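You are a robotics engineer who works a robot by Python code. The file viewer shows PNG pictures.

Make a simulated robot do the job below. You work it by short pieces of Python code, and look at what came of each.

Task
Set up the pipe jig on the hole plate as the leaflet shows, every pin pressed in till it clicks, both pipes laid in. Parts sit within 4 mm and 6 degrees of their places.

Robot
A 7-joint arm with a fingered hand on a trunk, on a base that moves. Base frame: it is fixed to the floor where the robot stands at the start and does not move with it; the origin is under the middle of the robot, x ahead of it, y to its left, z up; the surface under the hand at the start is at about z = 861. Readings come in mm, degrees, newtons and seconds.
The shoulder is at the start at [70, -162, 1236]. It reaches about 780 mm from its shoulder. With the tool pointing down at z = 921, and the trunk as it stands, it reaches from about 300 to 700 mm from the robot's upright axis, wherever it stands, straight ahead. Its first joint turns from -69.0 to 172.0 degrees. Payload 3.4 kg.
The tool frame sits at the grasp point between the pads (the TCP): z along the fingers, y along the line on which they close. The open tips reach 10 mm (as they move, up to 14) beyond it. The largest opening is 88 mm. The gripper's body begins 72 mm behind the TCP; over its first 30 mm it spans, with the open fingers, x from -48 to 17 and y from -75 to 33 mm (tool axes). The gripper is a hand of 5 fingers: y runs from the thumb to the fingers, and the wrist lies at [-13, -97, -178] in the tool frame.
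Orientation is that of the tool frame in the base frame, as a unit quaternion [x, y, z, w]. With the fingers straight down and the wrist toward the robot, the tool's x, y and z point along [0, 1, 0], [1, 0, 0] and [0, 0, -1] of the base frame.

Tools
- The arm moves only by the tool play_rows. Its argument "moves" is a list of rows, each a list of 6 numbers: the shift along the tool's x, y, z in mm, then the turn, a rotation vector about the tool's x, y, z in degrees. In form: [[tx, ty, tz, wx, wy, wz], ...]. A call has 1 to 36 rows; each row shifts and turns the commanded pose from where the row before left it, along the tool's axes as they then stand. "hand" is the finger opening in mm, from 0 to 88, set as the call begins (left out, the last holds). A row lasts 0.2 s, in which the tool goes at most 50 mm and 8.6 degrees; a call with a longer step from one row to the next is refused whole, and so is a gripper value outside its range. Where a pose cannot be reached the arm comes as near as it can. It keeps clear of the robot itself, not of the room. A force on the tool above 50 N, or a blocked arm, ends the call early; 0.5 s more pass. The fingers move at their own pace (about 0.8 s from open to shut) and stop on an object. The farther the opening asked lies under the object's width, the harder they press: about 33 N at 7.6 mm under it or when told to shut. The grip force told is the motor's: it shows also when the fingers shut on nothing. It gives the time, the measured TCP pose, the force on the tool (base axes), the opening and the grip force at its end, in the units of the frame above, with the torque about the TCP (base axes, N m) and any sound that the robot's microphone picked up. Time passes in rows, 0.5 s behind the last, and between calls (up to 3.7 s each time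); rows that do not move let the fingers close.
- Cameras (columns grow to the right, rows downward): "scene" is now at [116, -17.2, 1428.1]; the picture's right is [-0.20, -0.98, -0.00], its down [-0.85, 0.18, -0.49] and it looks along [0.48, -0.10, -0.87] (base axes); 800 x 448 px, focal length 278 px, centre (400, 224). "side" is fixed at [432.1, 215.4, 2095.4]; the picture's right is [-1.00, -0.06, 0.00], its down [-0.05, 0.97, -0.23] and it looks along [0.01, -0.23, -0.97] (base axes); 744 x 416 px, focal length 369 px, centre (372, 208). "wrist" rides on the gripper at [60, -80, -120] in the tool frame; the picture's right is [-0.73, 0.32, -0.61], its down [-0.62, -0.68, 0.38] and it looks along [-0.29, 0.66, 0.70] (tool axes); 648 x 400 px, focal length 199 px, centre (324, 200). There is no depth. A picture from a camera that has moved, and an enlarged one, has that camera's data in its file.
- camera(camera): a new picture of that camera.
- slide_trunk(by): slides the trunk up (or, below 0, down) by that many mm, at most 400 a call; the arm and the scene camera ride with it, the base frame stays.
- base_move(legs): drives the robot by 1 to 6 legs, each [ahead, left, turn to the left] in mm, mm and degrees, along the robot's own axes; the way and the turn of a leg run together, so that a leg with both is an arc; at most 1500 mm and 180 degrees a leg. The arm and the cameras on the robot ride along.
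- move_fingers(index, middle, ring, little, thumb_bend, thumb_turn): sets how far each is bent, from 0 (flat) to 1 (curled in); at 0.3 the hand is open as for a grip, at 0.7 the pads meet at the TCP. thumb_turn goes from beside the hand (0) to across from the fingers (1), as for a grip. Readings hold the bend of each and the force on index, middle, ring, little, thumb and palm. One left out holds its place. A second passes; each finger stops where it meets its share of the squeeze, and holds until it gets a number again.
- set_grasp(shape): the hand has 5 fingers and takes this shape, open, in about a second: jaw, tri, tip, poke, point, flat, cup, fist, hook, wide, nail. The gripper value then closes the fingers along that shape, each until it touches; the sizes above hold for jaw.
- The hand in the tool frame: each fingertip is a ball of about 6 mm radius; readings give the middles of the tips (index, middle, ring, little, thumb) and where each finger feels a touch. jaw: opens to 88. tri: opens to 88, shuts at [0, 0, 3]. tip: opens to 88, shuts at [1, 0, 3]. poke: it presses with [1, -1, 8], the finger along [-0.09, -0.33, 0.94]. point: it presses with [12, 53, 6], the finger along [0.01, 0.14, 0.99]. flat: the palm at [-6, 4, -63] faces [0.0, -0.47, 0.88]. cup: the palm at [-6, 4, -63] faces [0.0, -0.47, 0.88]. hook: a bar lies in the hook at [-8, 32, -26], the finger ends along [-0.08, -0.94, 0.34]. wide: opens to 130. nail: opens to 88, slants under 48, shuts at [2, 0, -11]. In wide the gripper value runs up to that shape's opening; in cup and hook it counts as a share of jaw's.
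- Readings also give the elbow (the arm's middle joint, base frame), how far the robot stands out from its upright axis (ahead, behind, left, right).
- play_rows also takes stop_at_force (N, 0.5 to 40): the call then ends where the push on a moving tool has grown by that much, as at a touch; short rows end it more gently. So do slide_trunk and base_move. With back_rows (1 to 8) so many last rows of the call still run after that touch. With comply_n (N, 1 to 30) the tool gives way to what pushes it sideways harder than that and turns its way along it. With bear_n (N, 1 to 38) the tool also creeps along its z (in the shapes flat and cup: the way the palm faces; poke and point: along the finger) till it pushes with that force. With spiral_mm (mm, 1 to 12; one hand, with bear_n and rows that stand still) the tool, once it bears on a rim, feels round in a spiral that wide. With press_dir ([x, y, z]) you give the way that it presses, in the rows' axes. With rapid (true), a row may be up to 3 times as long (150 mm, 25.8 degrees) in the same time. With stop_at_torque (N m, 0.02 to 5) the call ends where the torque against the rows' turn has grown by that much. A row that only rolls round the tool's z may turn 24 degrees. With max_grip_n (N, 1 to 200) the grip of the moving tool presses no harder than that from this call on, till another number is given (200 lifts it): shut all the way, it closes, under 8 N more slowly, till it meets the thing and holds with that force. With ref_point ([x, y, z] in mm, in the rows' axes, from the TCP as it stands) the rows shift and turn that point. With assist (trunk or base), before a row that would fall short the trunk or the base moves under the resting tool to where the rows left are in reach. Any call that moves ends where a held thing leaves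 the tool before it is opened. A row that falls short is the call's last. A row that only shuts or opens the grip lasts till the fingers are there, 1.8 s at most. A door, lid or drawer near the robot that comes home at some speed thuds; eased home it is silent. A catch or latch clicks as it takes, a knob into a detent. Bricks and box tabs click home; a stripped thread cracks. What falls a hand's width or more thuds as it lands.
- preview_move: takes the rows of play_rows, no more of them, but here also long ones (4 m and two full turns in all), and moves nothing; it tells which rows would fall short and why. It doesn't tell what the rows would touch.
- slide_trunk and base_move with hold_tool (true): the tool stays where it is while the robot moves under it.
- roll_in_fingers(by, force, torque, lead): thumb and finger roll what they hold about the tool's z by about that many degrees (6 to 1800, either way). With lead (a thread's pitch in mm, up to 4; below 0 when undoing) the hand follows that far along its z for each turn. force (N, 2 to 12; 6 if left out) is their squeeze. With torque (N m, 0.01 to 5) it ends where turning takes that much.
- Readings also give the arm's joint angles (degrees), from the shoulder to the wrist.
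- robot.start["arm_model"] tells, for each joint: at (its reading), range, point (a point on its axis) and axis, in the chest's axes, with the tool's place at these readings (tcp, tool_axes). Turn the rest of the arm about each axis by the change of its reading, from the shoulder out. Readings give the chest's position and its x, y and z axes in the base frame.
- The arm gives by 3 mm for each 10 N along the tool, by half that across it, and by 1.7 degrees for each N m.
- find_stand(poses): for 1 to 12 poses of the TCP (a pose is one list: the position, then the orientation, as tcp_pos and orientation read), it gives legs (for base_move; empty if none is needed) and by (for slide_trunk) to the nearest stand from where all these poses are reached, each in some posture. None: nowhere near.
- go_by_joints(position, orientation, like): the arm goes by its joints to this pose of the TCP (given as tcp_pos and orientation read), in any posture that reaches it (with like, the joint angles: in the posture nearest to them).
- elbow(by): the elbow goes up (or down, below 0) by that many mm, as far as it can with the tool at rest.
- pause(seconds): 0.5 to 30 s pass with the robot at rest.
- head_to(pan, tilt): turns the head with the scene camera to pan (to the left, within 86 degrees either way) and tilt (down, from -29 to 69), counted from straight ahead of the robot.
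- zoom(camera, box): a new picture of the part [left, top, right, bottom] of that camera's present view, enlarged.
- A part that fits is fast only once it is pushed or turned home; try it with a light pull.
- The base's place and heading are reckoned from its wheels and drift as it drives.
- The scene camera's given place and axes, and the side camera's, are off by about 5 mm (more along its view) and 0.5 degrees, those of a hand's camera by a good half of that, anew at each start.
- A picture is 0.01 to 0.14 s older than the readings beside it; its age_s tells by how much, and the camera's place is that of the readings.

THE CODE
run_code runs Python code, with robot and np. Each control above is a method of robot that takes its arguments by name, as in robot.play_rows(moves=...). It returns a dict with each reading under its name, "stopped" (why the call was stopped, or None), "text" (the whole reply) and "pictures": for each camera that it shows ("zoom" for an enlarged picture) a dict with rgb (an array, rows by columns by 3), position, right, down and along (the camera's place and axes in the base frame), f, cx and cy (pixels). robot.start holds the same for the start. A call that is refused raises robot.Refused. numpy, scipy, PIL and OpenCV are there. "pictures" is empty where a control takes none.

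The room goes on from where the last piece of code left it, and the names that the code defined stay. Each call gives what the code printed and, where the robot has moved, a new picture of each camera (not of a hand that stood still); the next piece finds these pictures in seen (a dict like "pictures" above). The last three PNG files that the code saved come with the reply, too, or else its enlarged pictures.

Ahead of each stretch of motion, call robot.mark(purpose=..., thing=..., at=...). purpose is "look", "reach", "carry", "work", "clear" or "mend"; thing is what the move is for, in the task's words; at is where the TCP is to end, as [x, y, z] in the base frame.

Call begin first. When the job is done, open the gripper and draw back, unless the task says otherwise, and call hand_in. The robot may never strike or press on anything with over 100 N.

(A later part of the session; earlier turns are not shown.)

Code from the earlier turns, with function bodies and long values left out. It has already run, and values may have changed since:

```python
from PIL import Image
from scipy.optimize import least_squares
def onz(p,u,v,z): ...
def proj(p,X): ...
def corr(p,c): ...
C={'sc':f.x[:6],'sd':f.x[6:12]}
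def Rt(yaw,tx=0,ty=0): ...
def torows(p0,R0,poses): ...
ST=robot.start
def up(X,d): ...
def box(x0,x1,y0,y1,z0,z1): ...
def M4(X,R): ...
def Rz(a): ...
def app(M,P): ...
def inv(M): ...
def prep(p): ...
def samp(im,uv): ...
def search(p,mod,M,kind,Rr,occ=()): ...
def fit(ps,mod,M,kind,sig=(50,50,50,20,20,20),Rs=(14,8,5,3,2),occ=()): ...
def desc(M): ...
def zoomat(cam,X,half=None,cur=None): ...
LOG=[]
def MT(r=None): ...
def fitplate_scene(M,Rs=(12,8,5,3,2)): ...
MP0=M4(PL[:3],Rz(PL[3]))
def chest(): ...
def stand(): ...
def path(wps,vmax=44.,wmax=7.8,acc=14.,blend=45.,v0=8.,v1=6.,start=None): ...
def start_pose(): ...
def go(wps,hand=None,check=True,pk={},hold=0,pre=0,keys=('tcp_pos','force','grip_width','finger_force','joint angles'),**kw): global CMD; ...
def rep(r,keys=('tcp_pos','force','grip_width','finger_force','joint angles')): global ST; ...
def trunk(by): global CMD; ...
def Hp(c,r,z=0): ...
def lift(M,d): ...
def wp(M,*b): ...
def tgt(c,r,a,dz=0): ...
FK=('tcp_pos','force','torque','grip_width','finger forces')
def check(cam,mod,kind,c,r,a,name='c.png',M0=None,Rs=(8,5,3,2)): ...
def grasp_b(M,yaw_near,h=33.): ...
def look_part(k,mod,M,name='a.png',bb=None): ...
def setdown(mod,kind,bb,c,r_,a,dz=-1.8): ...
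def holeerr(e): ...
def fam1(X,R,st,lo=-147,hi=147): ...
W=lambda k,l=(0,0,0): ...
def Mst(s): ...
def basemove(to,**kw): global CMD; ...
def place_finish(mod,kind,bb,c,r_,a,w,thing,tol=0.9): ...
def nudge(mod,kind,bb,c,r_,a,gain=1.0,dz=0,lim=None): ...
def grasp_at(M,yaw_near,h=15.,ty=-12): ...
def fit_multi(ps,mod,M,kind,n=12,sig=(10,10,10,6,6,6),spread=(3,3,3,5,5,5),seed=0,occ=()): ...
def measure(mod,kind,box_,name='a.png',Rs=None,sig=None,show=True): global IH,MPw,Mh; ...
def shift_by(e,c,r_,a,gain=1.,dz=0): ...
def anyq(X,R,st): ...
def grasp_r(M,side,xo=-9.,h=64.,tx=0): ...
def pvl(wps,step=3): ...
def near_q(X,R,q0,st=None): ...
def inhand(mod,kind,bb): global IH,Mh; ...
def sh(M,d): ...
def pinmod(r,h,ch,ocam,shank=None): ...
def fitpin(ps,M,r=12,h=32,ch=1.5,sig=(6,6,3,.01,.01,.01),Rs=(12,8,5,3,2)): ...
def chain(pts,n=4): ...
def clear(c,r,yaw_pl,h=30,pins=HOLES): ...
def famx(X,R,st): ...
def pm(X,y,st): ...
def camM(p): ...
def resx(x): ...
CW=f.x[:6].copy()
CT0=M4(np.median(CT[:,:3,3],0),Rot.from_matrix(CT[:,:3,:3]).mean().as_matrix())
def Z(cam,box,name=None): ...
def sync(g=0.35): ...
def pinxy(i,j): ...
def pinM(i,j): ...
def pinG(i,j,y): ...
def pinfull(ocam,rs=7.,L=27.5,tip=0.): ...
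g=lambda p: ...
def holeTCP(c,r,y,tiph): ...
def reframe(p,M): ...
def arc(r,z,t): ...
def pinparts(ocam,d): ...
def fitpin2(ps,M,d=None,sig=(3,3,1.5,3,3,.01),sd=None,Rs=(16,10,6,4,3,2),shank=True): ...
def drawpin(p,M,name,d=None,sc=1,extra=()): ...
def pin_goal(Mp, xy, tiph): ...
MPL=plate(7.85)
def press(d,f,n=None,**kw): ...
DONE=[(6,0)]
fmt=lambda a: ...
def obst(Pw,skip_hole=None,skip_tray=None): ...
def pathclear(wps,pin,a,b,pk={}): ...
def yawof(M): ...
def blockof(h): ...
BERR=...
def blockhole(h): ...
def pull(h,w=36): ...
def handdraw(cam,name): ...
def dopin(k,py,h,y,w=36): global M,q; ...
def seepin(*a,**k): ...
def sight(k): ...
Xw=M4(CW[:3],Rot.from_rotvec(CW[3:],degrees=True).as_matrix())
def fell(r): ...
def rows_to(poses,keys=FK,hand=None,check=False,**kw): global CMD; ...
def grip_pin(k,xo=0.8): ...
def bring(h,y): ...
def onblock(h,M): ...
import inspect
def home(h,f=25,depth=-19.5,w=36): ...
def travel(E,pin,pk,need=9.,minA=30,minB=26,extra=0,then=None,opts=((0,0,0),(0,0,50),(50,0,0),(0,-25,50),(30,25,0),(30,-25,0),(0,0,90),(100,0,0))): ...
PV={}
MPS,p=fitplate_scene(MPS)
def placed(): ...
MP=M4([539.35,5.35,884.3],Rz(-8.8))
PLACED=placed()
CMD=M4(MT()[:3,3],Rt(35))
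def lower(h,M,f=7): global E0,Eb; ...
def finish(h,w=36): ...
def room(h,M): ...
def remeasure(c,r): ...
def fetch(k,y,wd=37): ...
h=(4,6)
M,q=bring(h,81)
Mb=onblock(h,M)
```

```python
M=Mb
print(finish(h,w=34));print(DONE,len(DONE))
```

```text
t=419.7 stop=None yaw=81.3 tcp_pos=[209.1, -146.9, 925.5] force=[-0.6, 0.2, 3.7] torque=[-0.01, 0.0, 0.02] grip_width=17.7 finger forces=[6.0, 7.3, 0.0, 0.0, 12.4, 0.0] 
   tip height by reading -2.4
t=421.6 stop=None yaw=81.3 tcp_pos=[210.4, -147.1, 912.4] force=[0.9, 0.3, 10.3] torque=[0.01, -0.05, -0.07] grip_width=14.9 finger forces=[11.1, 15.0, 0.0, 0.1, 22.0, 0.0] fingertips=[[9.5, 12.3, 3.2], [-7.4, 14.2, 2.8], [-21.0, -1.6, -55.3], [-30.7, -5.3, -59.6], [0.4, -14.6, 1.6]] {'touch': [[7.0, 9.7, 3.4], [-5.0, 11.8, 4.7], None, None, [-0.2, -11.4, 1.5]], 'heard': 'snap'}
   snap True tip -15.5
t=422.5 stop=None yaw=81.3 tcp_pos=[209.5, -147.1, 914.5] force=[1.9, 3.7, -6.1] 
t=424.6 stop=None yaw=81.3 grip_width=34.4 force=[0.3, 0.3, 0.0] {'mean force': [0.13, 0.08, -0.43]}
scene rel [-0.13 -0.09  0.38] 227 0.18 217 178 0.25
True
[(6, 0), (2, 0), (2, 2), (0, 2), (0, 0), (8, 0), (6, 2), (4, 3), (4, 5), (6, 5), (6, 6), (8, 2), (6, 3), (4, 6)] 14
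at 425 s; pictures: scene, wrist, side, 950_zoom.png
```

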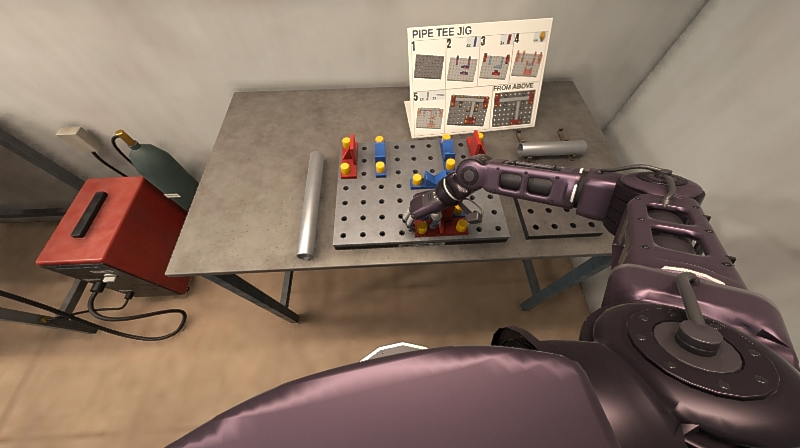

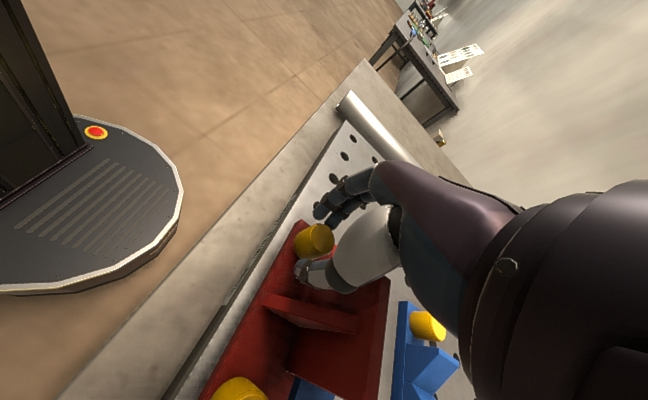

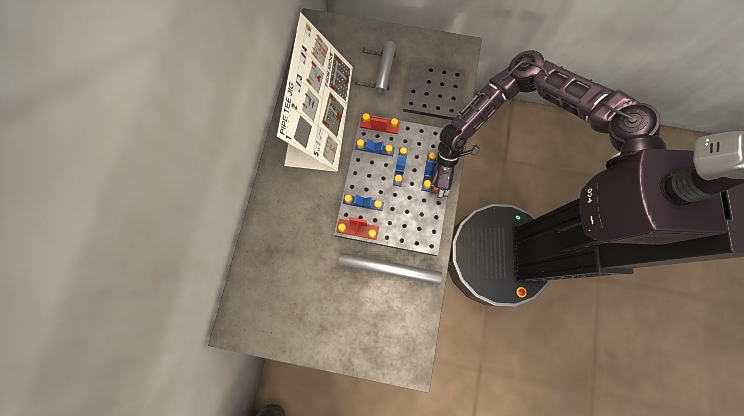

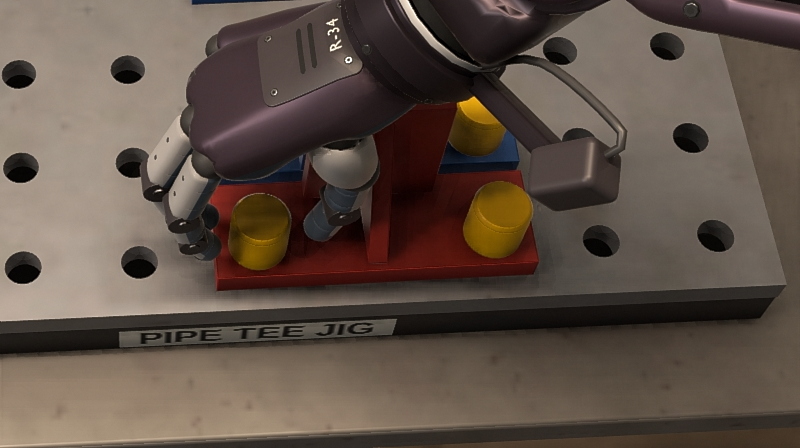

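```python
BERR[5,6]=(-0.13,-0.09,0.38)
MPS,_=fitplate_scene(MPS,Rs=(5,3,2))
pS=corr(zoomat('side',app(MP0,box(-330,30,-430,30,0,0))),C['sd']);Msd,inf=fit([pS],MPL,MP0,'P',sig=(20,20,5,.5,.5,3),Rs=(8,5,3,2),occ=[(m,MP0@inv(MP)@X) for m,X in PLACED]);print(desc(Msd),desc(MP0),inf['inl'],inf['med'])
def save(p,name): Image.fromarray(p['rgb']).save(name)
PV['long_sd']=reframe(corr(Z('side',[325,232,457,306]),C['sd']),Msd);save(PV['long_sd'],'a.png')
PV['short_sd']=reframe(corr(Z('side',[322,32,446,102]),C['sd']),Msd);save(PV['short_sd'],'b.png')
PV['short_P2']=reframe(corr(Z('scene',[485,112,619,187]),C['sc']),MPS);save(PV['short_P2'],'c.png')
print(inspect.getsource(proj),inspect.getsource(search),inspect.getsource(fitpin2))
```

```text
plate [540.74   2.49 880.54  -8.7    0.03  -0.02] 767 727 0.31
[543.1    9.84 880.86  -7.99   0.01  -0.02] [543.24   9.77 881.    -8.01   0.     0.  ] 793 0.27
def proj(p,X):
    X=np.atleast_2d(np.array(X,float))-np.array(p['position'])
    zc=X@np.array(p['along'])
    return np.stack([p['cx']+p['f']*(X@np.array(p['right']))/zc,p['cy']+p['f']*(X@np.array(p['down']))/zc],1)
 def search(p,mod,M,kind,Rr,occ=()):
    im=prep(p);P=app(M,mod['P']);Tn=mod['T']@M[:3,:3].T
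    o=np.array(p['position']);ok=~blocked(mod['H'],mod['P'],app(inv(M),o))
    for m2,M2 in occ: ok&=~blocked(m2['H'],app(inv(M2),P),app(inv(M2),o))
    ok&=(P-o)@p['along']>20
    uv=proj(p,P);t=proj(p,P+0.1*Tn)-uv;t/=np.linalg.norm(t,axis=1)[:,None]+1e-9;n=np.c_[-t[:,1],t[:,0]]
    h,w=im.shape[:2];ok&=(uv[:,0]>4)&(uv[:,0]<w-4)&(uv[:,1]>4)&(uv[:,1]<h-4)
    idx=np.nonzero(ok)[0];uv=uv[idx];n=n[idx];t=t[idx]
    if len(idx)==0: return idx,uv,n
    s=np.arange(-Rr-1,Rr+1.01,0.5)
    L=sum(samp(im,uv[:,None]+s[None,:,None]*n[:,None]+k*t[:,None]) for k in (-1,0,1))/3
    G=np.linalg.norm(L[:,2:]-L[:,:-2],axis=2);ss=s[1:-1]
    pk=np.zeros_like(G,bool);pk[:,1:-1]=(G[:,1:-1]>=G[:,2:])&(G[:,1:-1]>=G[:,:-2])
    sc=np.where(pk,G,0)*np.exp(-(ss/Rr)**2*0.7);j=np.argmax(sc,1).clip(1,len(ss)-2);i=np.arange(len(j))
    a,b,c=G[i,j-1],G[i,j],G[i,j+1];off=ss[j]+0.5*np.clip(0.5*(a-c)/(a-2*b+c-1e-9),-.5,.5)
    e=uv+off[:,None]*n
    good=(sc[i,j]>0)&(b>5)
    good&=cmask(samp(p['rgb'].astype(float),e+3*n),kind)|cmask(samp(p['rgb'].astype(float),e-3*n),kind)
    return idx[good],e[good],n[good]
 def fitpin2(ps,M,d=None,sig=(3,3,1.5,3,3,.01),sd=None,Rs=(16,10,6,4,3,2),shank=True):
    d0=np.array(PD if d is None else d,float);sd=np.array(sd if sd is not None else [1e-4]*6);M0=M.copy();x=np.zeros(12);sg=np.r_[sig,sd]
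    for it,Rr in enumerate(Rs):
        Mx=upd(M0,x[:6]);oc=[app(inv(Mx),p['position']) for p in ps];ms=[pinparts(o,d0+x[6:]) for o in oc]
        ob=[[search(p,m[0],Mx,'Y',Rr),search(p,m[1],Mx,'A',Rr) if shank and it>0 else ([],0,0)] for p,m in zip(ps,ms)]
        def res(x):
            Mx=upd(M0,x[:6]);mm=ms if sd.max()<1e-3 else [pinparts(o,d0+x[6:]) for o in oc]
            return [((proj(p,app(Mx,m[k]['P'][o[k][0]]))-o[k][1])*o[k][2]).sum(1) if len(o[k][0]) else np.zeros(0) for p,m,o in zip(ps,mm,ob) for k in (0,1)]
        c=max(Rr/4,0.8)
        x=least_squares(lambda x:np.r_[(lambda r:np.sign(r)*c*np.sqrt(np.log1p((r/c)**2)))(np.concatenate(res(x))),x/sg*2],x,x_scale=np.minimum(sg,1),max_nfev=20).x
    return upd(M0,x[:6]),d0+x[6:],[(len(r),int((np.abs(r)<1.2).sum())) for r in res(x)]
at 425 s; pictures: a.png, b.png, c.png
```

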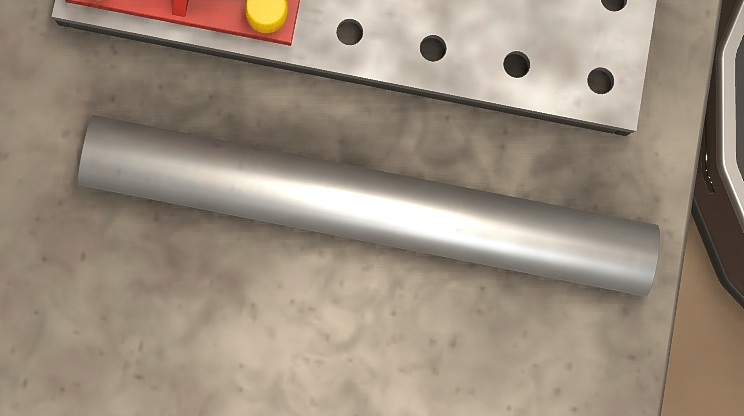

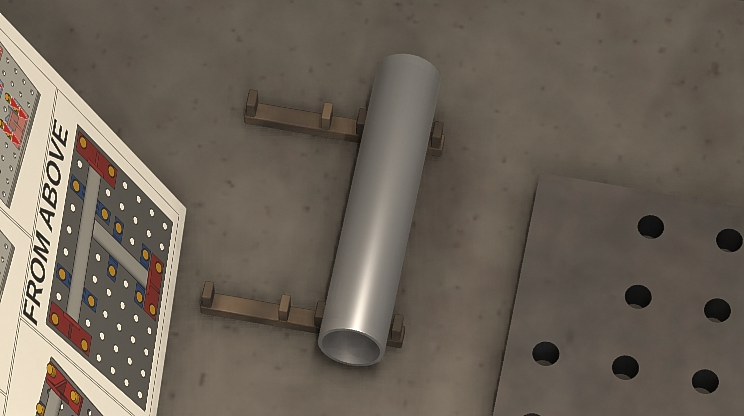

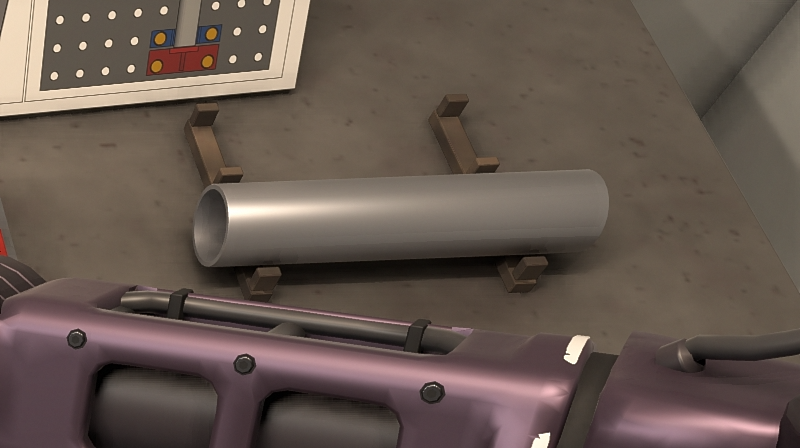

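```python
def cylax(x):
    a,e=np.radians(x[3:5]);return np.array([np.cos(a)*np.cos(e),np.sin(a)*np.cos(e),np.sin(e)])
def cylpts(x,o,nl=40,nc=36):
    c=x[:3];d=cylax(x);L,R=x[5:7];v=o-c;v=v-(v@d)*d;D=np.linalg.norm(v);u=v/D;w=np.cross(d,u);al=np.arccos(R/D)
    P=[];T=[];K=[]
    s=np.linspace(-0.48,0.48,nl)*L
    for sg in (-1,1):
        P.append(c+s[:,None]*d+R*(np.cos(al)*u+sg*np.sin(al)*w));T.append(np.tile(d,(nl,1)));K+= [0 if sg<0 else 1]*nl
    for sg in (-1,1):
        facing=sg*((o-c)@d)>L/2
        t=np.linspace(-0.9,0.9,nc)*al if not facing else np.pi+np.linspace(-0.92,0.92,nc)*(np.pi-al)
        P.append(c+sg*L/2*d+R*(np.cos(t)[:,None]*u+np.sin(t)[:,None]*w));T.append(-np.sin(t)[:,None]*u+np.cos(t)[:,None]*w);K+=[2 if sg<0 else 3]*nc
    return np.vstack(P),np.vstack(T),np.array(K)
def edges(p,P,T,Rr,mask=None,thr=2.5):
    im=prep(p);uv=proj(p,P);t=proj(p,P+0.1*T)-uv;t/=np.linalg.norm(t,axis=1)[:,None]+1e-9;n=np.c_[-t[:,1],t[:,0]]
    h,w=im.shape[:2];ok=(uv[:,0]>4)&(uv[:,0]<w-4)&(uv[:,1]>4)&(uv[:,1]<h-4)&((P-p['position'])@p['along']>15)
    if mask is not None: ok&=mask(p,P,uv)
    idx=np.nonzero(ok)[0];uv=uv[idx];n=n[idx];t=t[idx]
    if len(idx)==0: return idx,uv,n
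    s=np.arange(-Rr-1,Rr+1.01,0.5)
    L=sum(samp(im,uv[:,None]+s[None,:,None]*n[:,None]+k*t[:,None]) for k in (-2,-1,0,1,2))/5
    G=np.linalg.norm(L[:,2:]-L[:,:-2],axis=2);ss=s[1:-1]
    pk=np.zeros_like(G,bool);pk[:,1:-1]=(G[:,1:-1]>=G[:,2:])&(G[:,1:-1]>=G[:,:-2])
    sc=np.where(pk,G,0)*np.exp(-(ss/Rr)**2*0.7);j=np.argmax(sc,1).clip(1,len(ss)-2);i=np.arange(len(j))
    a,b,c=G[i,j-1],G[i,j],G[i,j+1];off=ss[j]+0.5*np.clip(0.5*(a-c)/(a-2*b+c-1e-9),-.5,.5)
    good=(sc[i,j]>0)&(b>thr);return idx[good],(uv+off[:,None]*n)[good],n[good]
def fitcyl(ps,x0,sig=(20,20,10,5,1,20,3),Rs=(16,10,6,4,3,2),mask=None,verbose=True):
    x0=np.array(x0,float);sig=np.array(sig,float);x=x0.copy()
    for Rr in Rs:
        ob=[edges(p,*cylpts(x,p['position'])[:2],Rr,mask) for p in ps]
        def res(x): return [((proj(p,cylpts(x,p['position'])[0][i])-e)*n).sum(1) if len(i) else np.zeros(0) for p,(i,e,n) in zip(ps,ob)]
        c=max(Rr/4,0.7)
        x=least_squares(lambda x:np.r_[(lambda r:np.sign(r)*c*np.sqrt(np.log1p((r/c)**2)))(np.concatenate(res(x))),(x-x0)/sig*2],x,x_scale=np.minimum(sig,1),max_nfev=25).x
    inf=[]
    for p,(i,e,n),r in zip(ps,ob,res(x)):
        K=cylpts(x,p['position'])[2][i];inf.append([int((np.abs(r[K==k])<1).sum()) for k in range(4)])
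    if verbose: print(x.round(2),inf)
    return x,inf
def drawcyl(p,x,name=None):
    im=p['rgb'].copy();P,T,K=cylpts(x,p['position']);P=P[(P-p['position'])@p['along']>10]
    for u,v in proj(p,P):
        if 1<=u<im.shape[1] and 1<=v<im.shape[0]: im[int(v-0.5):int(v-0.5)+2,int(u-0.5):int(u-0.5)+2]=(255,0,0)
    if name: Image.fromarray(im).save(name)
    return im
zl=-13
A=onz(PV['long_sd'],[80,150],zl) if False else None
def onzp(p,u,v,z):
    d=np.array(p['along'])+(u-p['cx'])/p['f']*np.array(p['right'])+(v-p['cy'])/p['f']*np.array(p['down']);o=np.array(p['position']);return o+d*(z-o[2])/d[2]
A=onzp(PV['long_sd'],86,150,-13);B=onzp(PV['long_sd'],654,260,-13);print(A,B,np.linalg.norm(A-B))
xl,_=fitcyl([PV['long_sd'],PV['long_P1'],PV['long_P2']],[*(A+B)/2,np.degrees(np.arctan2(*(A-B)[[1,0]])),0,np.linalg.norm(A-B),21])
A=onzp(PV['short_sd'],351,346,-5);B=onzp(PV['short_sd'],406,72,-5);print(A,B,np.linalg.norm(A-B))
xs,_=fitcyl([PV['short_sd'],PV['short_P2']],[*(A+B)/2,np.degrees(np.arctan2(*(A-B)[[1,0]])),0,np.linalg.norm(A-B),21])
Image.fromarray(np.vstack([drawcyl(PV[k],xl)[:416,:744] for k in ('long_sd','long_P1','long_P2')])).save('a.png')
Image.fromarray(np.vstack([drawcyl(PV[k],xs)[:416,:744] for k in ('short_sd','short_P2')])).save('b.png')
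```

```text
[-10.23  96.87 -13.  ] [-348.52   95.41  -13.  ] 338.2969174549573
[-178.64   96.44  -12.94    0.16   -0.15  336.46   20.89] [[40, 32, 35, 35], [33, 39, 31, 34], [36, 40, 31, 33]]
[ -25.85 -532.81   -5.  ] [ -23.86 -730.05   -5.  ] 197.253732194303
[ -26.04 -630.     -5.2    89.97   -0.04  195.02   20.96] [[40, 39, 27, 35], [40, 40, 30, 24]]
at 425 s; pictures: a.png, b.png
```

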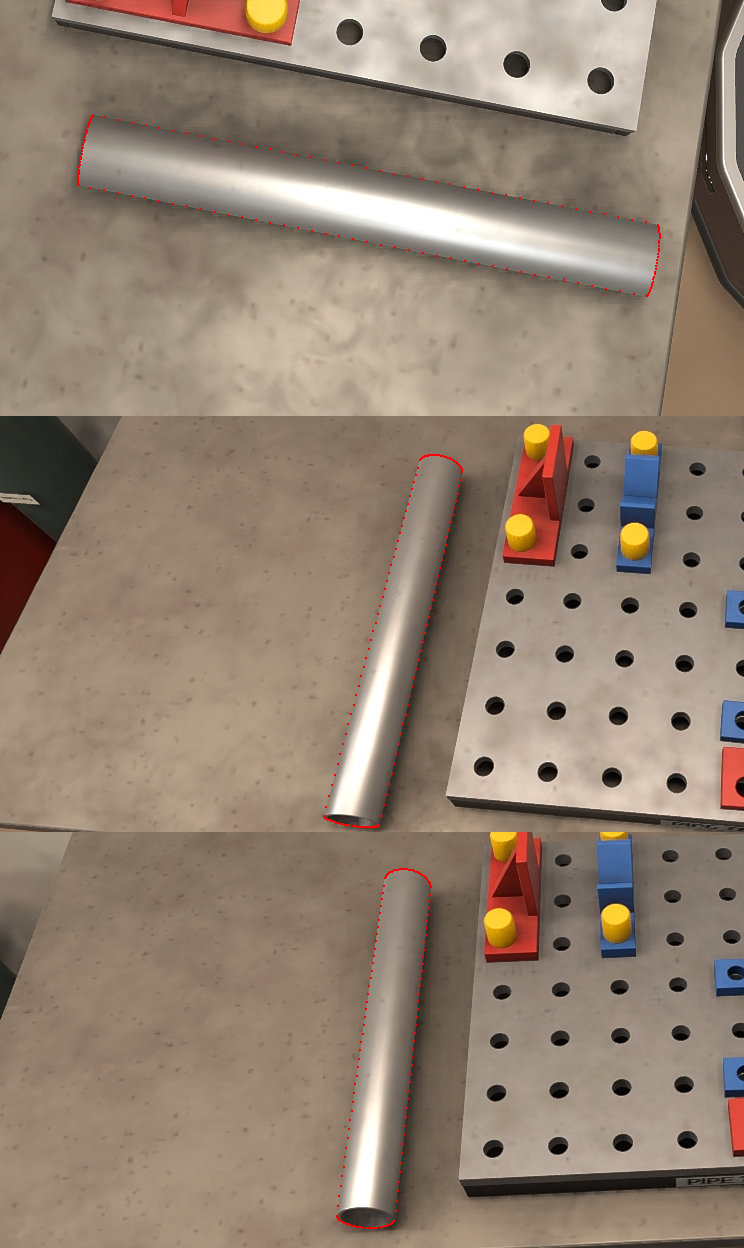

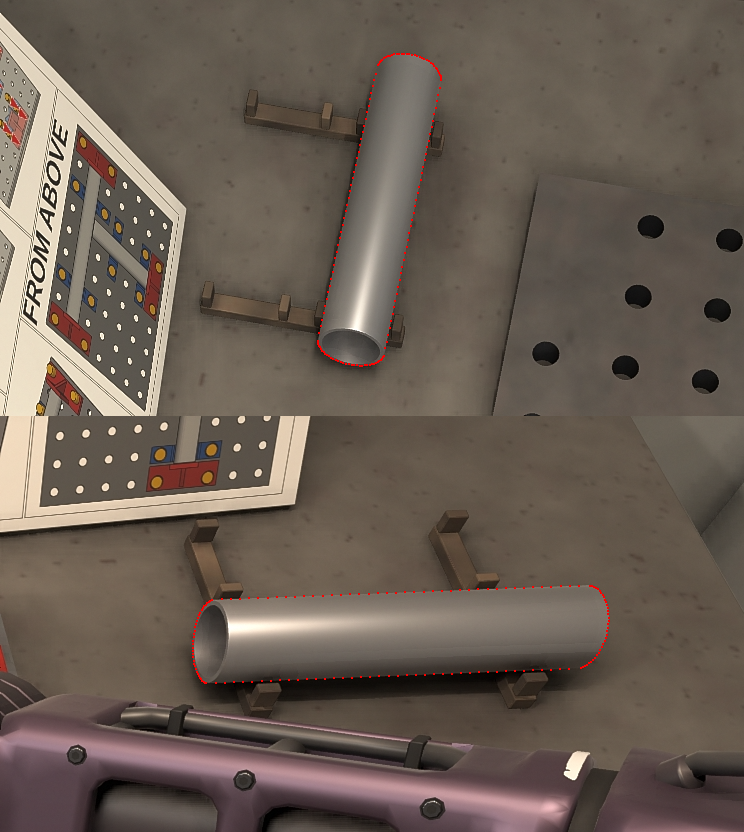

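```python
last=None
for L_ in LOG:
    if L_.get('finger_force',0)>10 and L_['time']<190:
        key=(L_['shape'],round(L_['grip_width']/3))
        if key!=last: print(L_['time'],L_['shape'],L_['grip_width'],L_['finger_force'],L_['finger forces'],L_['fingertips'],L_['force'],L_['torque'])
        last=key
    else: last=None
GL=app(MP,xl[:3]);GS=app(MP,xs[:3]);print(GL,GS,Hp(4,1,50),app(MP,[-170.5,-250,50]))
res=[]
for bx in (-220,-180,-140,-100,-70):
  for by in (-120,-60,-15,40,100):
    for hd in (-10,0,10):
      for cz in (1260,1321):
        s2=(bx,by,hd,cz)
        v=[pm(GL,81.4,s2),pm(Hp(4,1,50),-8.8,s2),pm(Hp(4,1,100),-8.8,s2),pm(GS,-8.8,s2),pm(app(MP,[-170.5,-250,50]),81.2,s2)]
        res.append((min(v),s2,np.round(v)))
res.sort(key=lambda t:-t[0])
for r_ in res[:12]: print(r_)
s2=stand();print([round(v) for v in [pm(GL,81.4,s2),pm(Hp(4,1,50),-8.8,s2),pm(Hp(4,1,100),-8.8,s2),pm(GS,-8.8,s2),pm(app(MP,[-170.5,-250,50]),81.2,s2)]])
```

```text
14.7 tri 21.7 13.0 [7.3, 7.4, 0.1, 0.0, 14.4, 0.1] [[6.9, 18.1, 3.1], [-7.2, 17.7, 3.0], [-21.4, -6.3, -53.0], [-29.9, -5.3, -58.0], [0.0, -19.2, 2.1]] [-0.9, 0.0, -0.1] [0.01, 0.0, 0.06]
17.1 tri 19.0 33.3 [16.2, 16.3, 0.1, 0.0, 32.0, 0.0] [[5.4, 17.9, 2.7], [-5.3, 18.4, 2.4], [-20.7, -3.4, -55.2], [-31.0, -5.0, -59.4], [1.3, -17.4, 2.0]] [-0.3, -0.2, -6.2] [-0.02, 0.04, -0.01]
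22.1 tri 9.2 32.9 [25.5, 8.0, 0.0, 0.1, 24.0, 0.0] [[11.8, 25.1, 5.0], [-8.0, -5.9, -6.1], [-20.7, -3.4, -55.2], [-31.0, -5.0, -59.4], [2.6, -10.2, 0.8]] [0.2, 0.7, -5.1] [-0.11, 0.03, -0.02]
36.4 tri 43.2 32.8 [15.5, 15.6, 0.0, 0.0, 31.5, 0.0] [[6.8, 31.0, 3.7], [-7.4, 32.0, 3.1], [-21.2, -6.1, -49.7], [-30.0, -5.7, -54.8], [-0.1, -30.4, 3.1]] [0.3, 0.1, 0.7] [-0.01, 0.08, 0.02]
40.0 tri 39.8 33.4 [16.4, 16.3, 0.0, 0.0, 32.8, 0.1] [[6.8, 31.0, 3.7], [-7.4, 32.0, 3.1], [-21.0, -3.5, -55.2], [-30.8, -4.2, -59.4], [-0.1, -30.4, 3.1]] [-0.8, -0.9, -6.5] [0.01, 0.03, 0.02]
53.4 tri 54.8 29.1 [0.9, 0.2, 0.1, 0.0, 0.8, 0.0] [[7.0, 32.7, 3.9], [-7.4, 33.3, 3.1], [-21.1, -5.7, -47.3], [-30.7, -7.1, -51.7], [0.5, -33.6, 2.8]] [0.0, 0.8, -0.7] [0.02, -0.07, 0.0]
59.6 tri 39.0 33.2 [15.7, 16.6, 0.0, 0.0, 32.3, 0.0] [[7.4, 30.5, 2.8], [-6.5, 31.0, 2.9], [-21.4, -3.7, -54.9], [-30.6, -3.3, -58.4], [-0.9, -30.7, 3.8]] [-1.0, 0.8, -5.6] [0.01, 0.0, 0.02]
72.2 tri 21.2 33.6 [20.4, 14.3, 0.0, 0.1, 32.8, 0.0] [[1.9, 17.5, 2.4], [-7.0, 16.7, 3.2], [-21.1, -6.6, -52.7], [-30.5, -6.5, -57.9], [0.7, -17.8, 1.8]] [0.0, -1.2, -0.4] [-0.03, 0.05, -0.06]
80.6 tri 19.4 32.7 [14.5, 17.8, 0.0, 0.1, 31.9, 0.0] [[3.7, 18.0, 3.3], [-14.0, 17.6, 2.6], [-20.9, -4.0, -54.3], [-31.4, -4.7, -59.7], [-5.3, -17.9, 1.7]] [-0.2, -0.4, -6.1] [-0.02, 0.0, 0.04]
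102.8 jaw 3.9 32.9 [18.7, 8.2, 3.7, 2.0, 30.2, 0.0] [[5.5, 6.2, 3.8], [-7.8, 13.3, 2.1], [-23.5, 5.9, -0.6], [-36.1, 5.0, -10.1], [1.1, -9.3, 2.9]] [1.8, -0.7, 0.6] [0.03, -0.1, 0.08]
120.5 jaw 1.9 33.0 [18.8, 10.0, 2.5, 2.9, 32.3, 0.0] [[5.5, 5.8, 2.7], [-5.2, 6.0, 3.0], [-23.3, 5.8, -0.9], [-34.8, 5.4, -10.1], [0.9, -8.4, 2.4]] [2.0, -0.5, 0.0] [-0.03, -0.01, 0.11]
122.7 jaw 0.1 33.3 [20.3, 6.5, 0.8, 0.8, 29.0, 0.1] [[4.3, 6.9, 4.3], [-12.4, 5.4, 3.0], [-22.9, 4.3, -1.1], [-35.0, 1.0, -10.5], [1.4, -9.2, 2.4]] [0.3, 0.2, -9.0] [0.12, 0.03, 0.01]
145.0 jaw 2.7 33.5 [18.1, 8.4, 3.6, 2.3, 32.5, 0.0] [[4.7, 8.7, 3.2], [-7.3, 7.6, 2.8], [-23.2, 8.4, 0.4], [-36.3, 7.1, -9.2], [1.7, -7.2, 2.3]] [1.3, 2.1, 0.5] [0.02, 0.05, 0.14]
149.9 jaw 1.4 33.4 [20.6, 7.0, 2.2, 0.0, 30.9, 0.0] [[4.7, 8.7, 3.2], [-10.4, 8.1, 2.7], [-22.0, 5.6, -0.2], [-35.1, 3.2, -10.9], [1.2, -5.7, 1.6]] [0.1, -0.1, -8.4] [0.1, 0.07, 0.02]
153.4 jaw 2.1 32.7 [19.4, 7.8, 3.6, 0.7, 37.5, 0.0] [[4.6, 8.2, 3.0], [-8.1, 7.9, 2.6], [-22.3, 5.7, -0.4], [-35.2, 5.5, -11.2], [1.9, -6.2, 2.4]] [-0.1, -0.8, -9.0] [0.05, 0.03, 0.02]
171.5 tri 15.6 21.9 [11.8, 12.4, 0.1, 0.0, 21.4, 0.0] [[6.8, 15.2, 3.0], [-7.5, 13.9, 2.8], [-21.5, -5.9, -50.6], [-30.1, -6.4, -56.2], [-0.1, -14.7, 2.1]] [-0.5, -0.1, -0.8] [-0.01, 0.01, -0.01]
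189.2 tri 17.6 16.0 [6.3, 8.0, 0.1, 0.1, 13.6, 0.0] [[6.1, 12.8, 3.2], [-7.4, 15.1, 2.8], [-21.0, -5.8, -48.4], [-30.1, -7.6, -53.6], [0.0, -16.1, 1.7]] [0.4, 0.4, 0.5] [0.01, 0.0, 0.02]
[377.57 127.98 871.36] [ 417.23 -613.25  879.1 ] [ 459.34 -184.65  934.3 ] [ 332.61 -215.62  934.3 ]
(np.float64(20.118530858786926), (-70, -60, 0, 1260), array([24., 20., 20., 32., 28.]))
(np.float64(17.83140836315068), (-100, -60, 10, 1260), array([37., 20., 18., 23., 29.]))
(np.float64(17.779809772064723), (-100, -120, 10, 1260), array([24., 18., 18., 48., 26.]))
(np.float64(17.530043867800487), (-100, -60, 0, 1260), array([18., 22., 22., 18., 35.]))
(np.float64(14.858977321710611), (-70, -60, 10, 1260), array([39., 16., 15., 35., 22.]))
(np.float64(14.532975678765382), (-70, -120, 10, 1260), array([27., 15., 15., 54., 19.]))
(np.float64(13.682954799452048), (-70, -120, 10, 1321), array([14., 16., 15., 44., 24.]))
(np.float64(13.21563668237275), (-70, -60, 10, 1321), array([35., 18., 17., 13., 27.]))
(np.float64(11.82394196670635), (-140, -120, 10, 1260), array([12., 20., 19., 35., 36.]))
(np.float64(6.257404327621714), (-70, -60, 0, 1321), array([10., 21., 20.,  6., 32.]))
(np.float64(5.231533658212371), (-100, -120, 10, 1321), array([ 5., 19., 18., 34., 31.]))
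(np.float64(-1.2972798722469037), (-70, -120, 0, 1260), array([-1., 18., 18., 48., 25.]))
[-99, 28, 34, -99, 24]
at 425 s; pictures: none, as the robot has not moved
```

```python
PS=app(MP,[-170.5,-250,50])
for s2 in [(-80,-65,3,1260),(-80,-75,5,1260),(-85,-80,6,1260),(-80,-90,8,1260),(-80,-75,5,1240),(-80,-75,5,1280)]:
    print(s2,[round(v) for v in [pm(GL,81.4,s2),pm(Hp(4,1,50),-8.8,s2),pm(Hp(4,1,100),-8.8,s2),pm(GS,-8.8,s2),pm(PS,81.2,s2),pm(up(PS,50),81.2,s2)]])
TO=(-85,-80,6);DZ=-60
c=chest();x,y,hd=ST['robot x, y, heading'];print(x,y,hd,stand())
Bnow=M4([-220,-15,0],Rz(0));Bto=M4([TO[0],TO[1],0],Rz(TO[2]))
Epre=Bnow@inv(Bto)@M4([GL[0],GL[1],GL[2]+66-DZ],Rt(81.36));print(Epre[:3,3],yawof(Epre))
pk=dict(vmax=44,acc=12,v0=8,v1=8)
for hA in (50,65,80):
    w=[wp(lift(CMD,hA),25),wp(Epre)];print(hA,pathclear(w,False,None,None,pk),robot.preview_move(moves=torows(*start_pose(),path(w,**pk)))['text'][:150])
```

```text
(-80, -65, 3, 1260) [28, 19, 18, 32, 28, 26]
(-80, -75, 5, 1260) [28, 18, 17, 37, 26, 24]
(-85, -80, 6, 1260) [28, 18, 17, 38, 27, 25]
(-80, -90, 8, 1260) [30, 16, 15, 44, 24, 22]
(-80, -75, 5, 1240) [29, 17, 17, 41, 25, 24]
(-80, -75, 5, 1280) [27, 18, 17, 32, 27, 25]
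-219.4 -14.4 -0.1 (np.float64(-219.4), np.float64(-15.8), np.float64(-0.06875490241335828), np.float64(1320.5))
[261.77 143.49 997.36] 75.36
50 (np.float64(15.197272795720028), 12) every row is in reach
fingertips at the last pose, as now bent (base frame): [[259.0, 167.0, 993.0], [272.0, 164.0, 993.0], [279.0, 132.0, 1043.0], [2
65 (np.float64(15.267791684167133), 12) every row is in reach
fingertips at the last pose, as now bent (base frame): [[259.0, 167.0, 993.0], [272.0, 164.0, 993.0], [279.0, 132.0, 1043.0], [2
80 (np.float64(21.611355674528955), 13) every row is in reach
fingertips at the last pose, as now bent (base frame): [[259.0, 167.0, 993.0], [272.0, 163.0, 993.0], [279.0, 132.0, 1043.0], [2
at 425 s; pictures: scene, wrist, side
```

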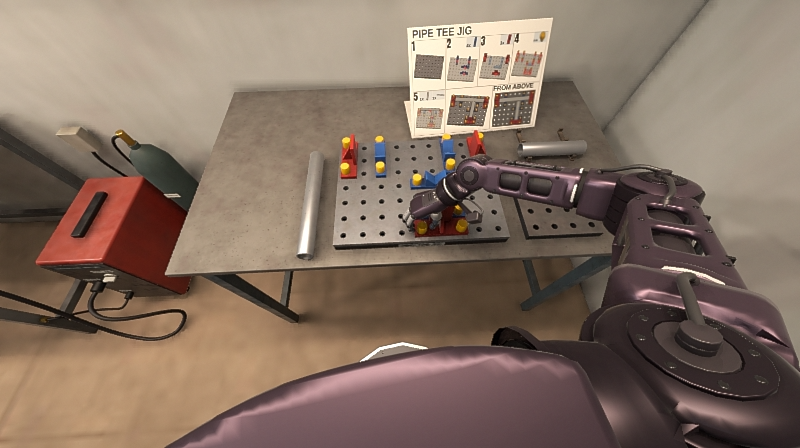

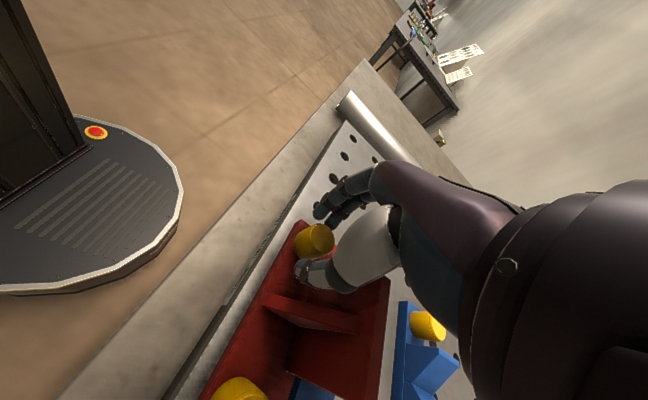

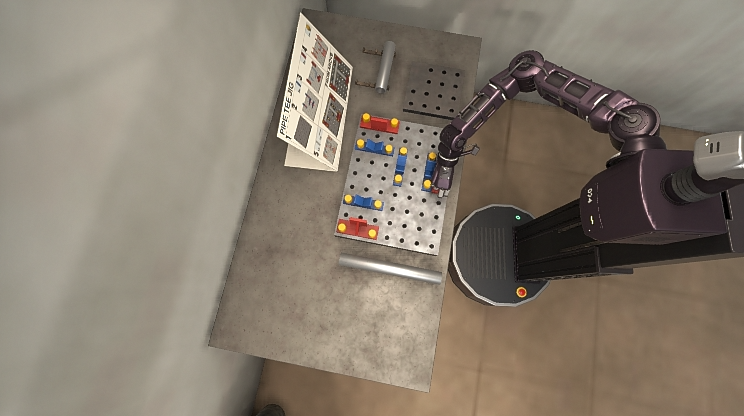

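```python
DM=inv(chest())@MP@inv(MPS)@chest()
robot.mark(purpose='reach',thing='long pipe',at=up(GL,1.5).tolist())
r=go([wp(lift(CMD,60),25),wp(Epre)],pk=pk);sync()
r=basemove(TO)
assert r['stopped'] is None
r=trunk(DZ)
print(desc(MT()),yawof(MT()))
MPS,p=fitplate_scene(MPS)
Mn=chest()@DM@inv(chest())@MPS;print(desc(Mn))
```

```text
t=427.6 stop=None yaw=75.7 tcp_pos=[259.8, 144.2, 994.5] force=[0.3, 0.8, -0.4] grip_width=34.5 finger_force=0.1 joint angles=[67.4, 7.6, -86.4, 78.5, 71.5, -49.4, -6.3] 
   rows 12 err [-2.   0.7 -2.9] [-0.34  0.04  0.39]
t=429.4 stop=None yaw=81.4 tcp_pos=[378.1, 123.1, 994.3] force=[0.4, -0.5, -0.1] grip_width=34.5 robot x, y, heading=[-87.9, -81.5, 5.6] chest position=[-82.6, -83.1, 1319.5] 
t=430.7 stop=None yaw=81.4 tcp_pos=[378.5, 124.0, 935.4] force=[-0.6, 0.4, 0.0] grip_width=34.5 finger_force=0.1 chest position=[-82.2, -82.5, 1260.9] 
[378.5  124.   935.4  171.4   -0.13 179.78] 81.39572533344813
plate [543.24  -0.28 880.84  -8.93  -0.01  -0.01] 576 571 0.34
[541.51   2.63 884.52  -9.03  -0.04   0.01]
at 431 s; pictures: scene, wrist, side, 968_zoom.png
```

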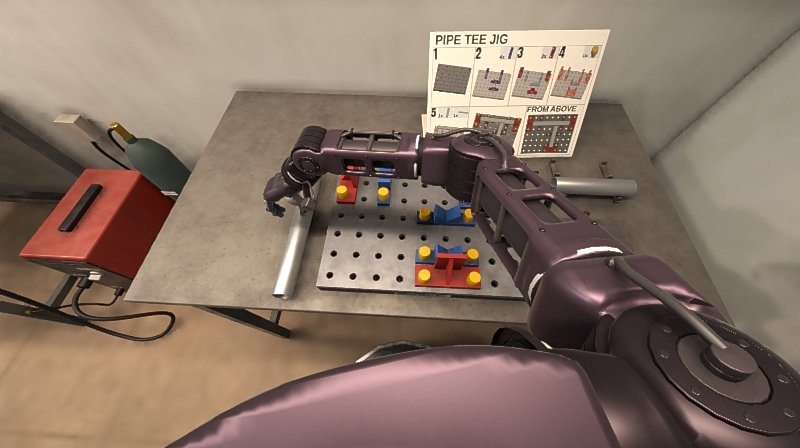

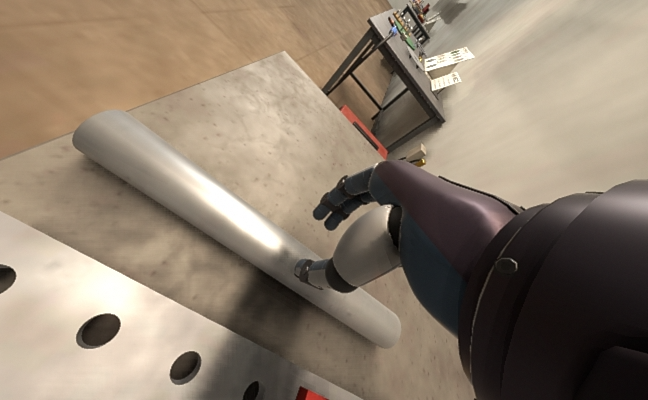

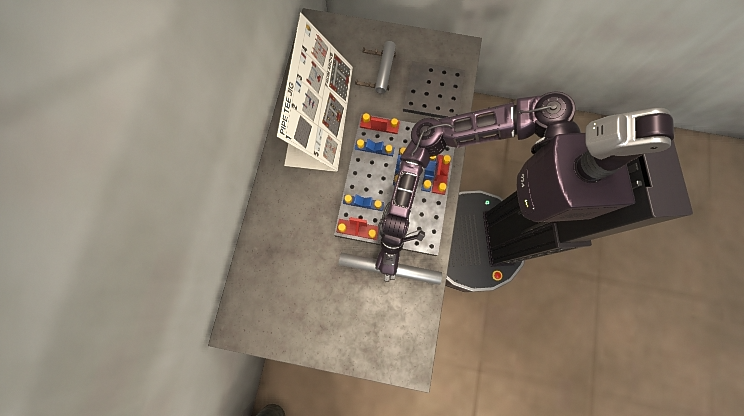

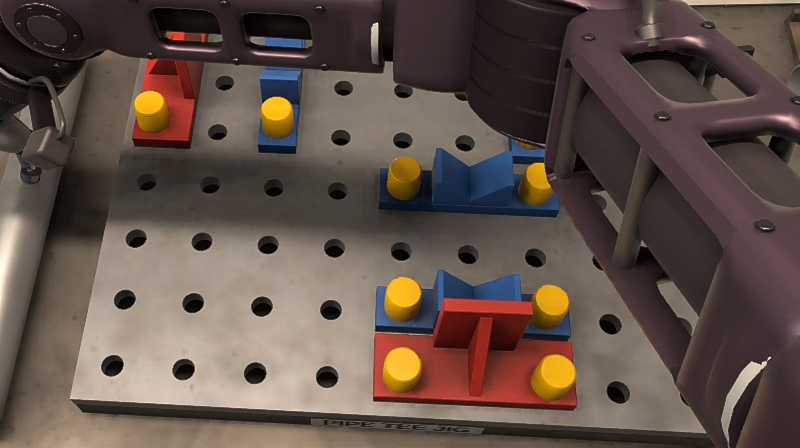

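```python
MP=M4([541.5,2.6,884.5],Rz(-9.02));PLACED=placed()
def xin(x,Mx):
    d=Mx[:3,:3]@cylax(x);return np.r_[app(Mx,x[:3]),np.degrees(np.arctan2(d[1],d[0])),np.degrees(np.arcsin(d[2])),x[5:]]
xl[5:]=[336.2,21];xl[4]=0;xl[2]=-13
pw=Z('wrist',[40,95,460,355]);x0=xin(xl,MP);print(x0)
xw,inf=fitcyl([pw],x0,sig=(6,6,1.5,2,.3,.3,.05),Rs=(10,6,4,3,2));drawcyl(pw,xw,'a.png')
pb=Z('wrist',[0,200,324,400]);Mw,i2=fit([pb],MPL,MP,'P',Rs=(14,10,6,3,2),sig=(6,6,3,.3,.3,.6),occ=PLACED);print(desc(Mw),i2['n'],i2['inl'],i2['med'],xin(xl,Mw))
Tw=camM(pw)@inv(Xw)@inv(CT0);print('tool by camera',desc(Tw),'read',desc(MT()))
print('pipe in tool',xin(xw,inv(Tw)))
PV['short_P3']=reframe(corr(Z('scene',[525,145,665,223]),C['sc']),MPS)
```

```text
[380.19 125.85 871.5   -8.86   0.   336.2   21.  ]
[377.47 125.13 870.86  -8.93   0.01 336.19  21.  ] [[31, 40, 36, 34]]
[539.26   1.63 884.38  -9.04  -0.    -0.  ] 54 54 0.1 [377.99 124.93 871.37  -8.88   0.   336.2   21.  ]
tool by camera [378.48 123.38 934.83 171.45  -0.13 179.86] read [378.5  124.   935.4  171.4   -0.13 179.78]
pipe in tool [   1.11    1.42   63.98 -179.61   -0.14  336.19   21.  ]
at 431 s; pictures: a.png
```

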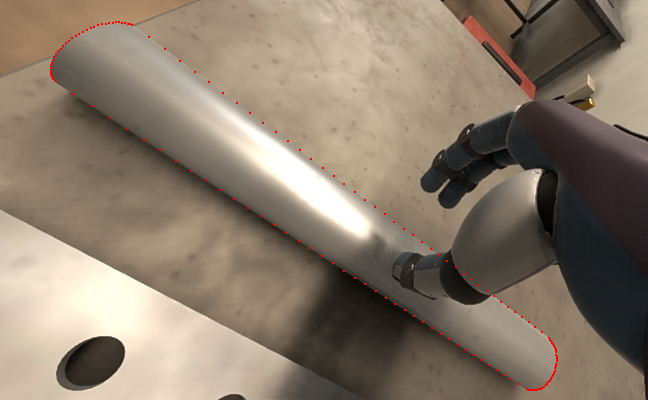

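```python
MP=M4([540.0,2.0,884.4],Rz(-9.03));PLACED=placed()
CMD=M4(MT()[:3,3],Rt(81.4))
G=M4([xw[0],xw[1],871.1+1.8]+(MT()[:3,3]-Tw[:3,3])*0.5,Rt(81.07));print(G[:3,3])
r=go([wp(G)],hand=68,pk=dict(vmax=24,acc=6,v0=3,v1=3));sync()
def inhand(x0,box_=None,name='a.png',sig=(5,5,4,3,3,.2,.05),mask=None):
    pw=Z('wrist',box_) if box_ else corr(robot.camera(camera='wrist')['pictures']['wrist'],CW)
    Tw=camM(pw)@inv(Xw)@inv(CT0);q=reframe(pw,Tw);x,inf=fitcyl([q],x0,sig=sig,Rs=(10,6,4,3,2),mask=mask);drawcyl(q,x,name);return x,q
xh,q=inhand(xin(xw,inv(MT())),[0,10,560,356])
```

```text
[377.48 125.44 873.18]
t=432.3 stop=None yaw=81.2 tcp_pos=[376.1, 125.8, 873.4] force=[0.1, 0.2, 0.7] grip_width=67.6 finger_force=0.0 joint angles=[60.7, 4.9, -87.7, 69.7, 70.3, -43.4, -12.6] 
   rows 7 err [-1.4  0.4  0.2] [0.13 0.22 0.1 ]
[  -1.64    0.13    2.22 -180.22    0.25  336.19   21.  ] [[18, 35, 36, 5]]
at 432 s; pictures: scene, wrist, side, a.png
```

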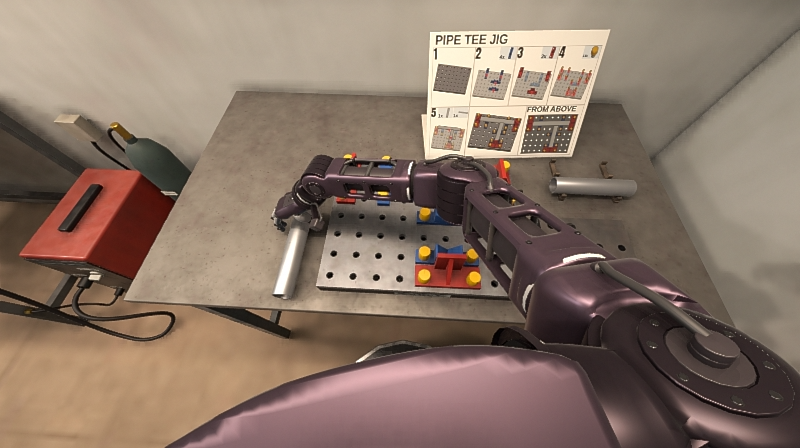

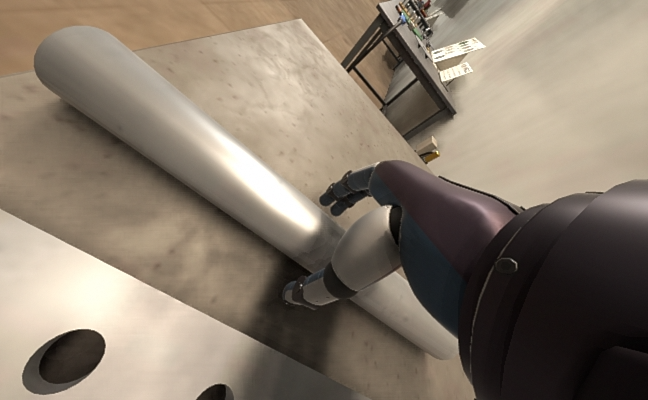

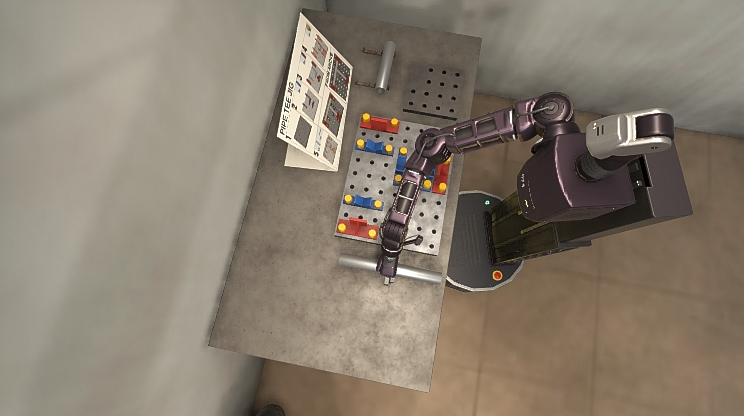

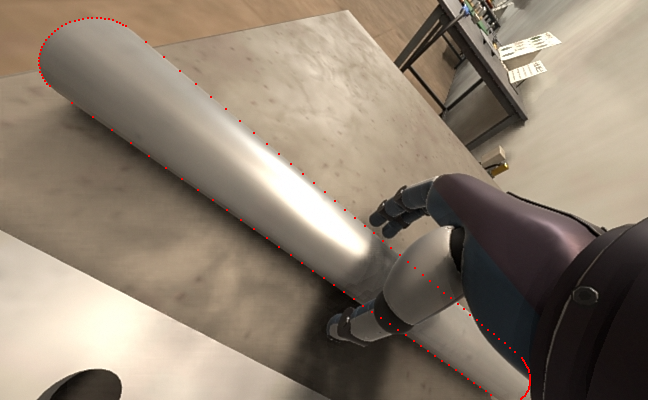

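```python
r=rep(robot.play_rows(moves=[[0.]*6]*2,hand=0.,max_grip_n=29),('tcp_pos','grip_width','finger_force','finger forces','fingertips','force','torque'))
assert r['grip_width']>25
robot.mark(purpose='carry',thing='long pipe',at=Hp(4,1,52).tolist())
c=CMD.copy()
r=rows_to([lift(c,d) for d in (2,6,12,20,27,31)],keys=FK+('fingertips','finger_force'))
xh,q=inhand(xh,[0,10,560,356])
```

```text
t=434.6 stop=None yaw=81.1 tcp_pos=[376.5, 125.6, 873.3] grip_width=28.5 finger_force=29.0 finger forces=[14.4, 14.2, 0.0, 0.0, 27.7, 0.1] fingertips=[[7.4, 23.1, 3.1], [-7.0, 23.2, 3.5], [-20.9, -5.7, -51.5], [-29.9, -6.6, -56.2], [0.0, -25.1, 3.7]] force=[0.6, 1.0, -0.2] torque=[-0.01, 0.02, 0.01] {'mean force': [0.08, 0.54, 0.04], 'touch': [[7.9, 19.7, 3.3], [-7.6, 20.4, 3.4], None, None, [0.4, -20.4, 2.4]]}
t=436.3 stop=None yaw=81.1 tcp_pos=[376.7, 126.0, 905.3] force=[-0.4, -1.0, -8.5] torque=[-0.02, 0.04, -0.01] grip_width=27.5 finger forces=[13.7, 13.9, 0.0, 0.0, 27.6, 0.1] fingertips=[[7.4, 23.1, 3.1], [-7.0, 23.2, 3.5], [-21.1, -4.7, -53.6], [-30.7, -5.5, -59.3], [0.0, -25.1, 3.7]] finger_force=29.3 {'touch': [[8.2, 19.4, 2.8], [-6.9, 19.9, 2.7], None, None, [0.3, -21.1, 3.4]]}
[  -1.01   -0.49    1.33 -180.63    0.68  336.19   21.  ] [[17, 32, 36, 10]]
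at 436 s; pictures: scene, wrist, side, a.png
```

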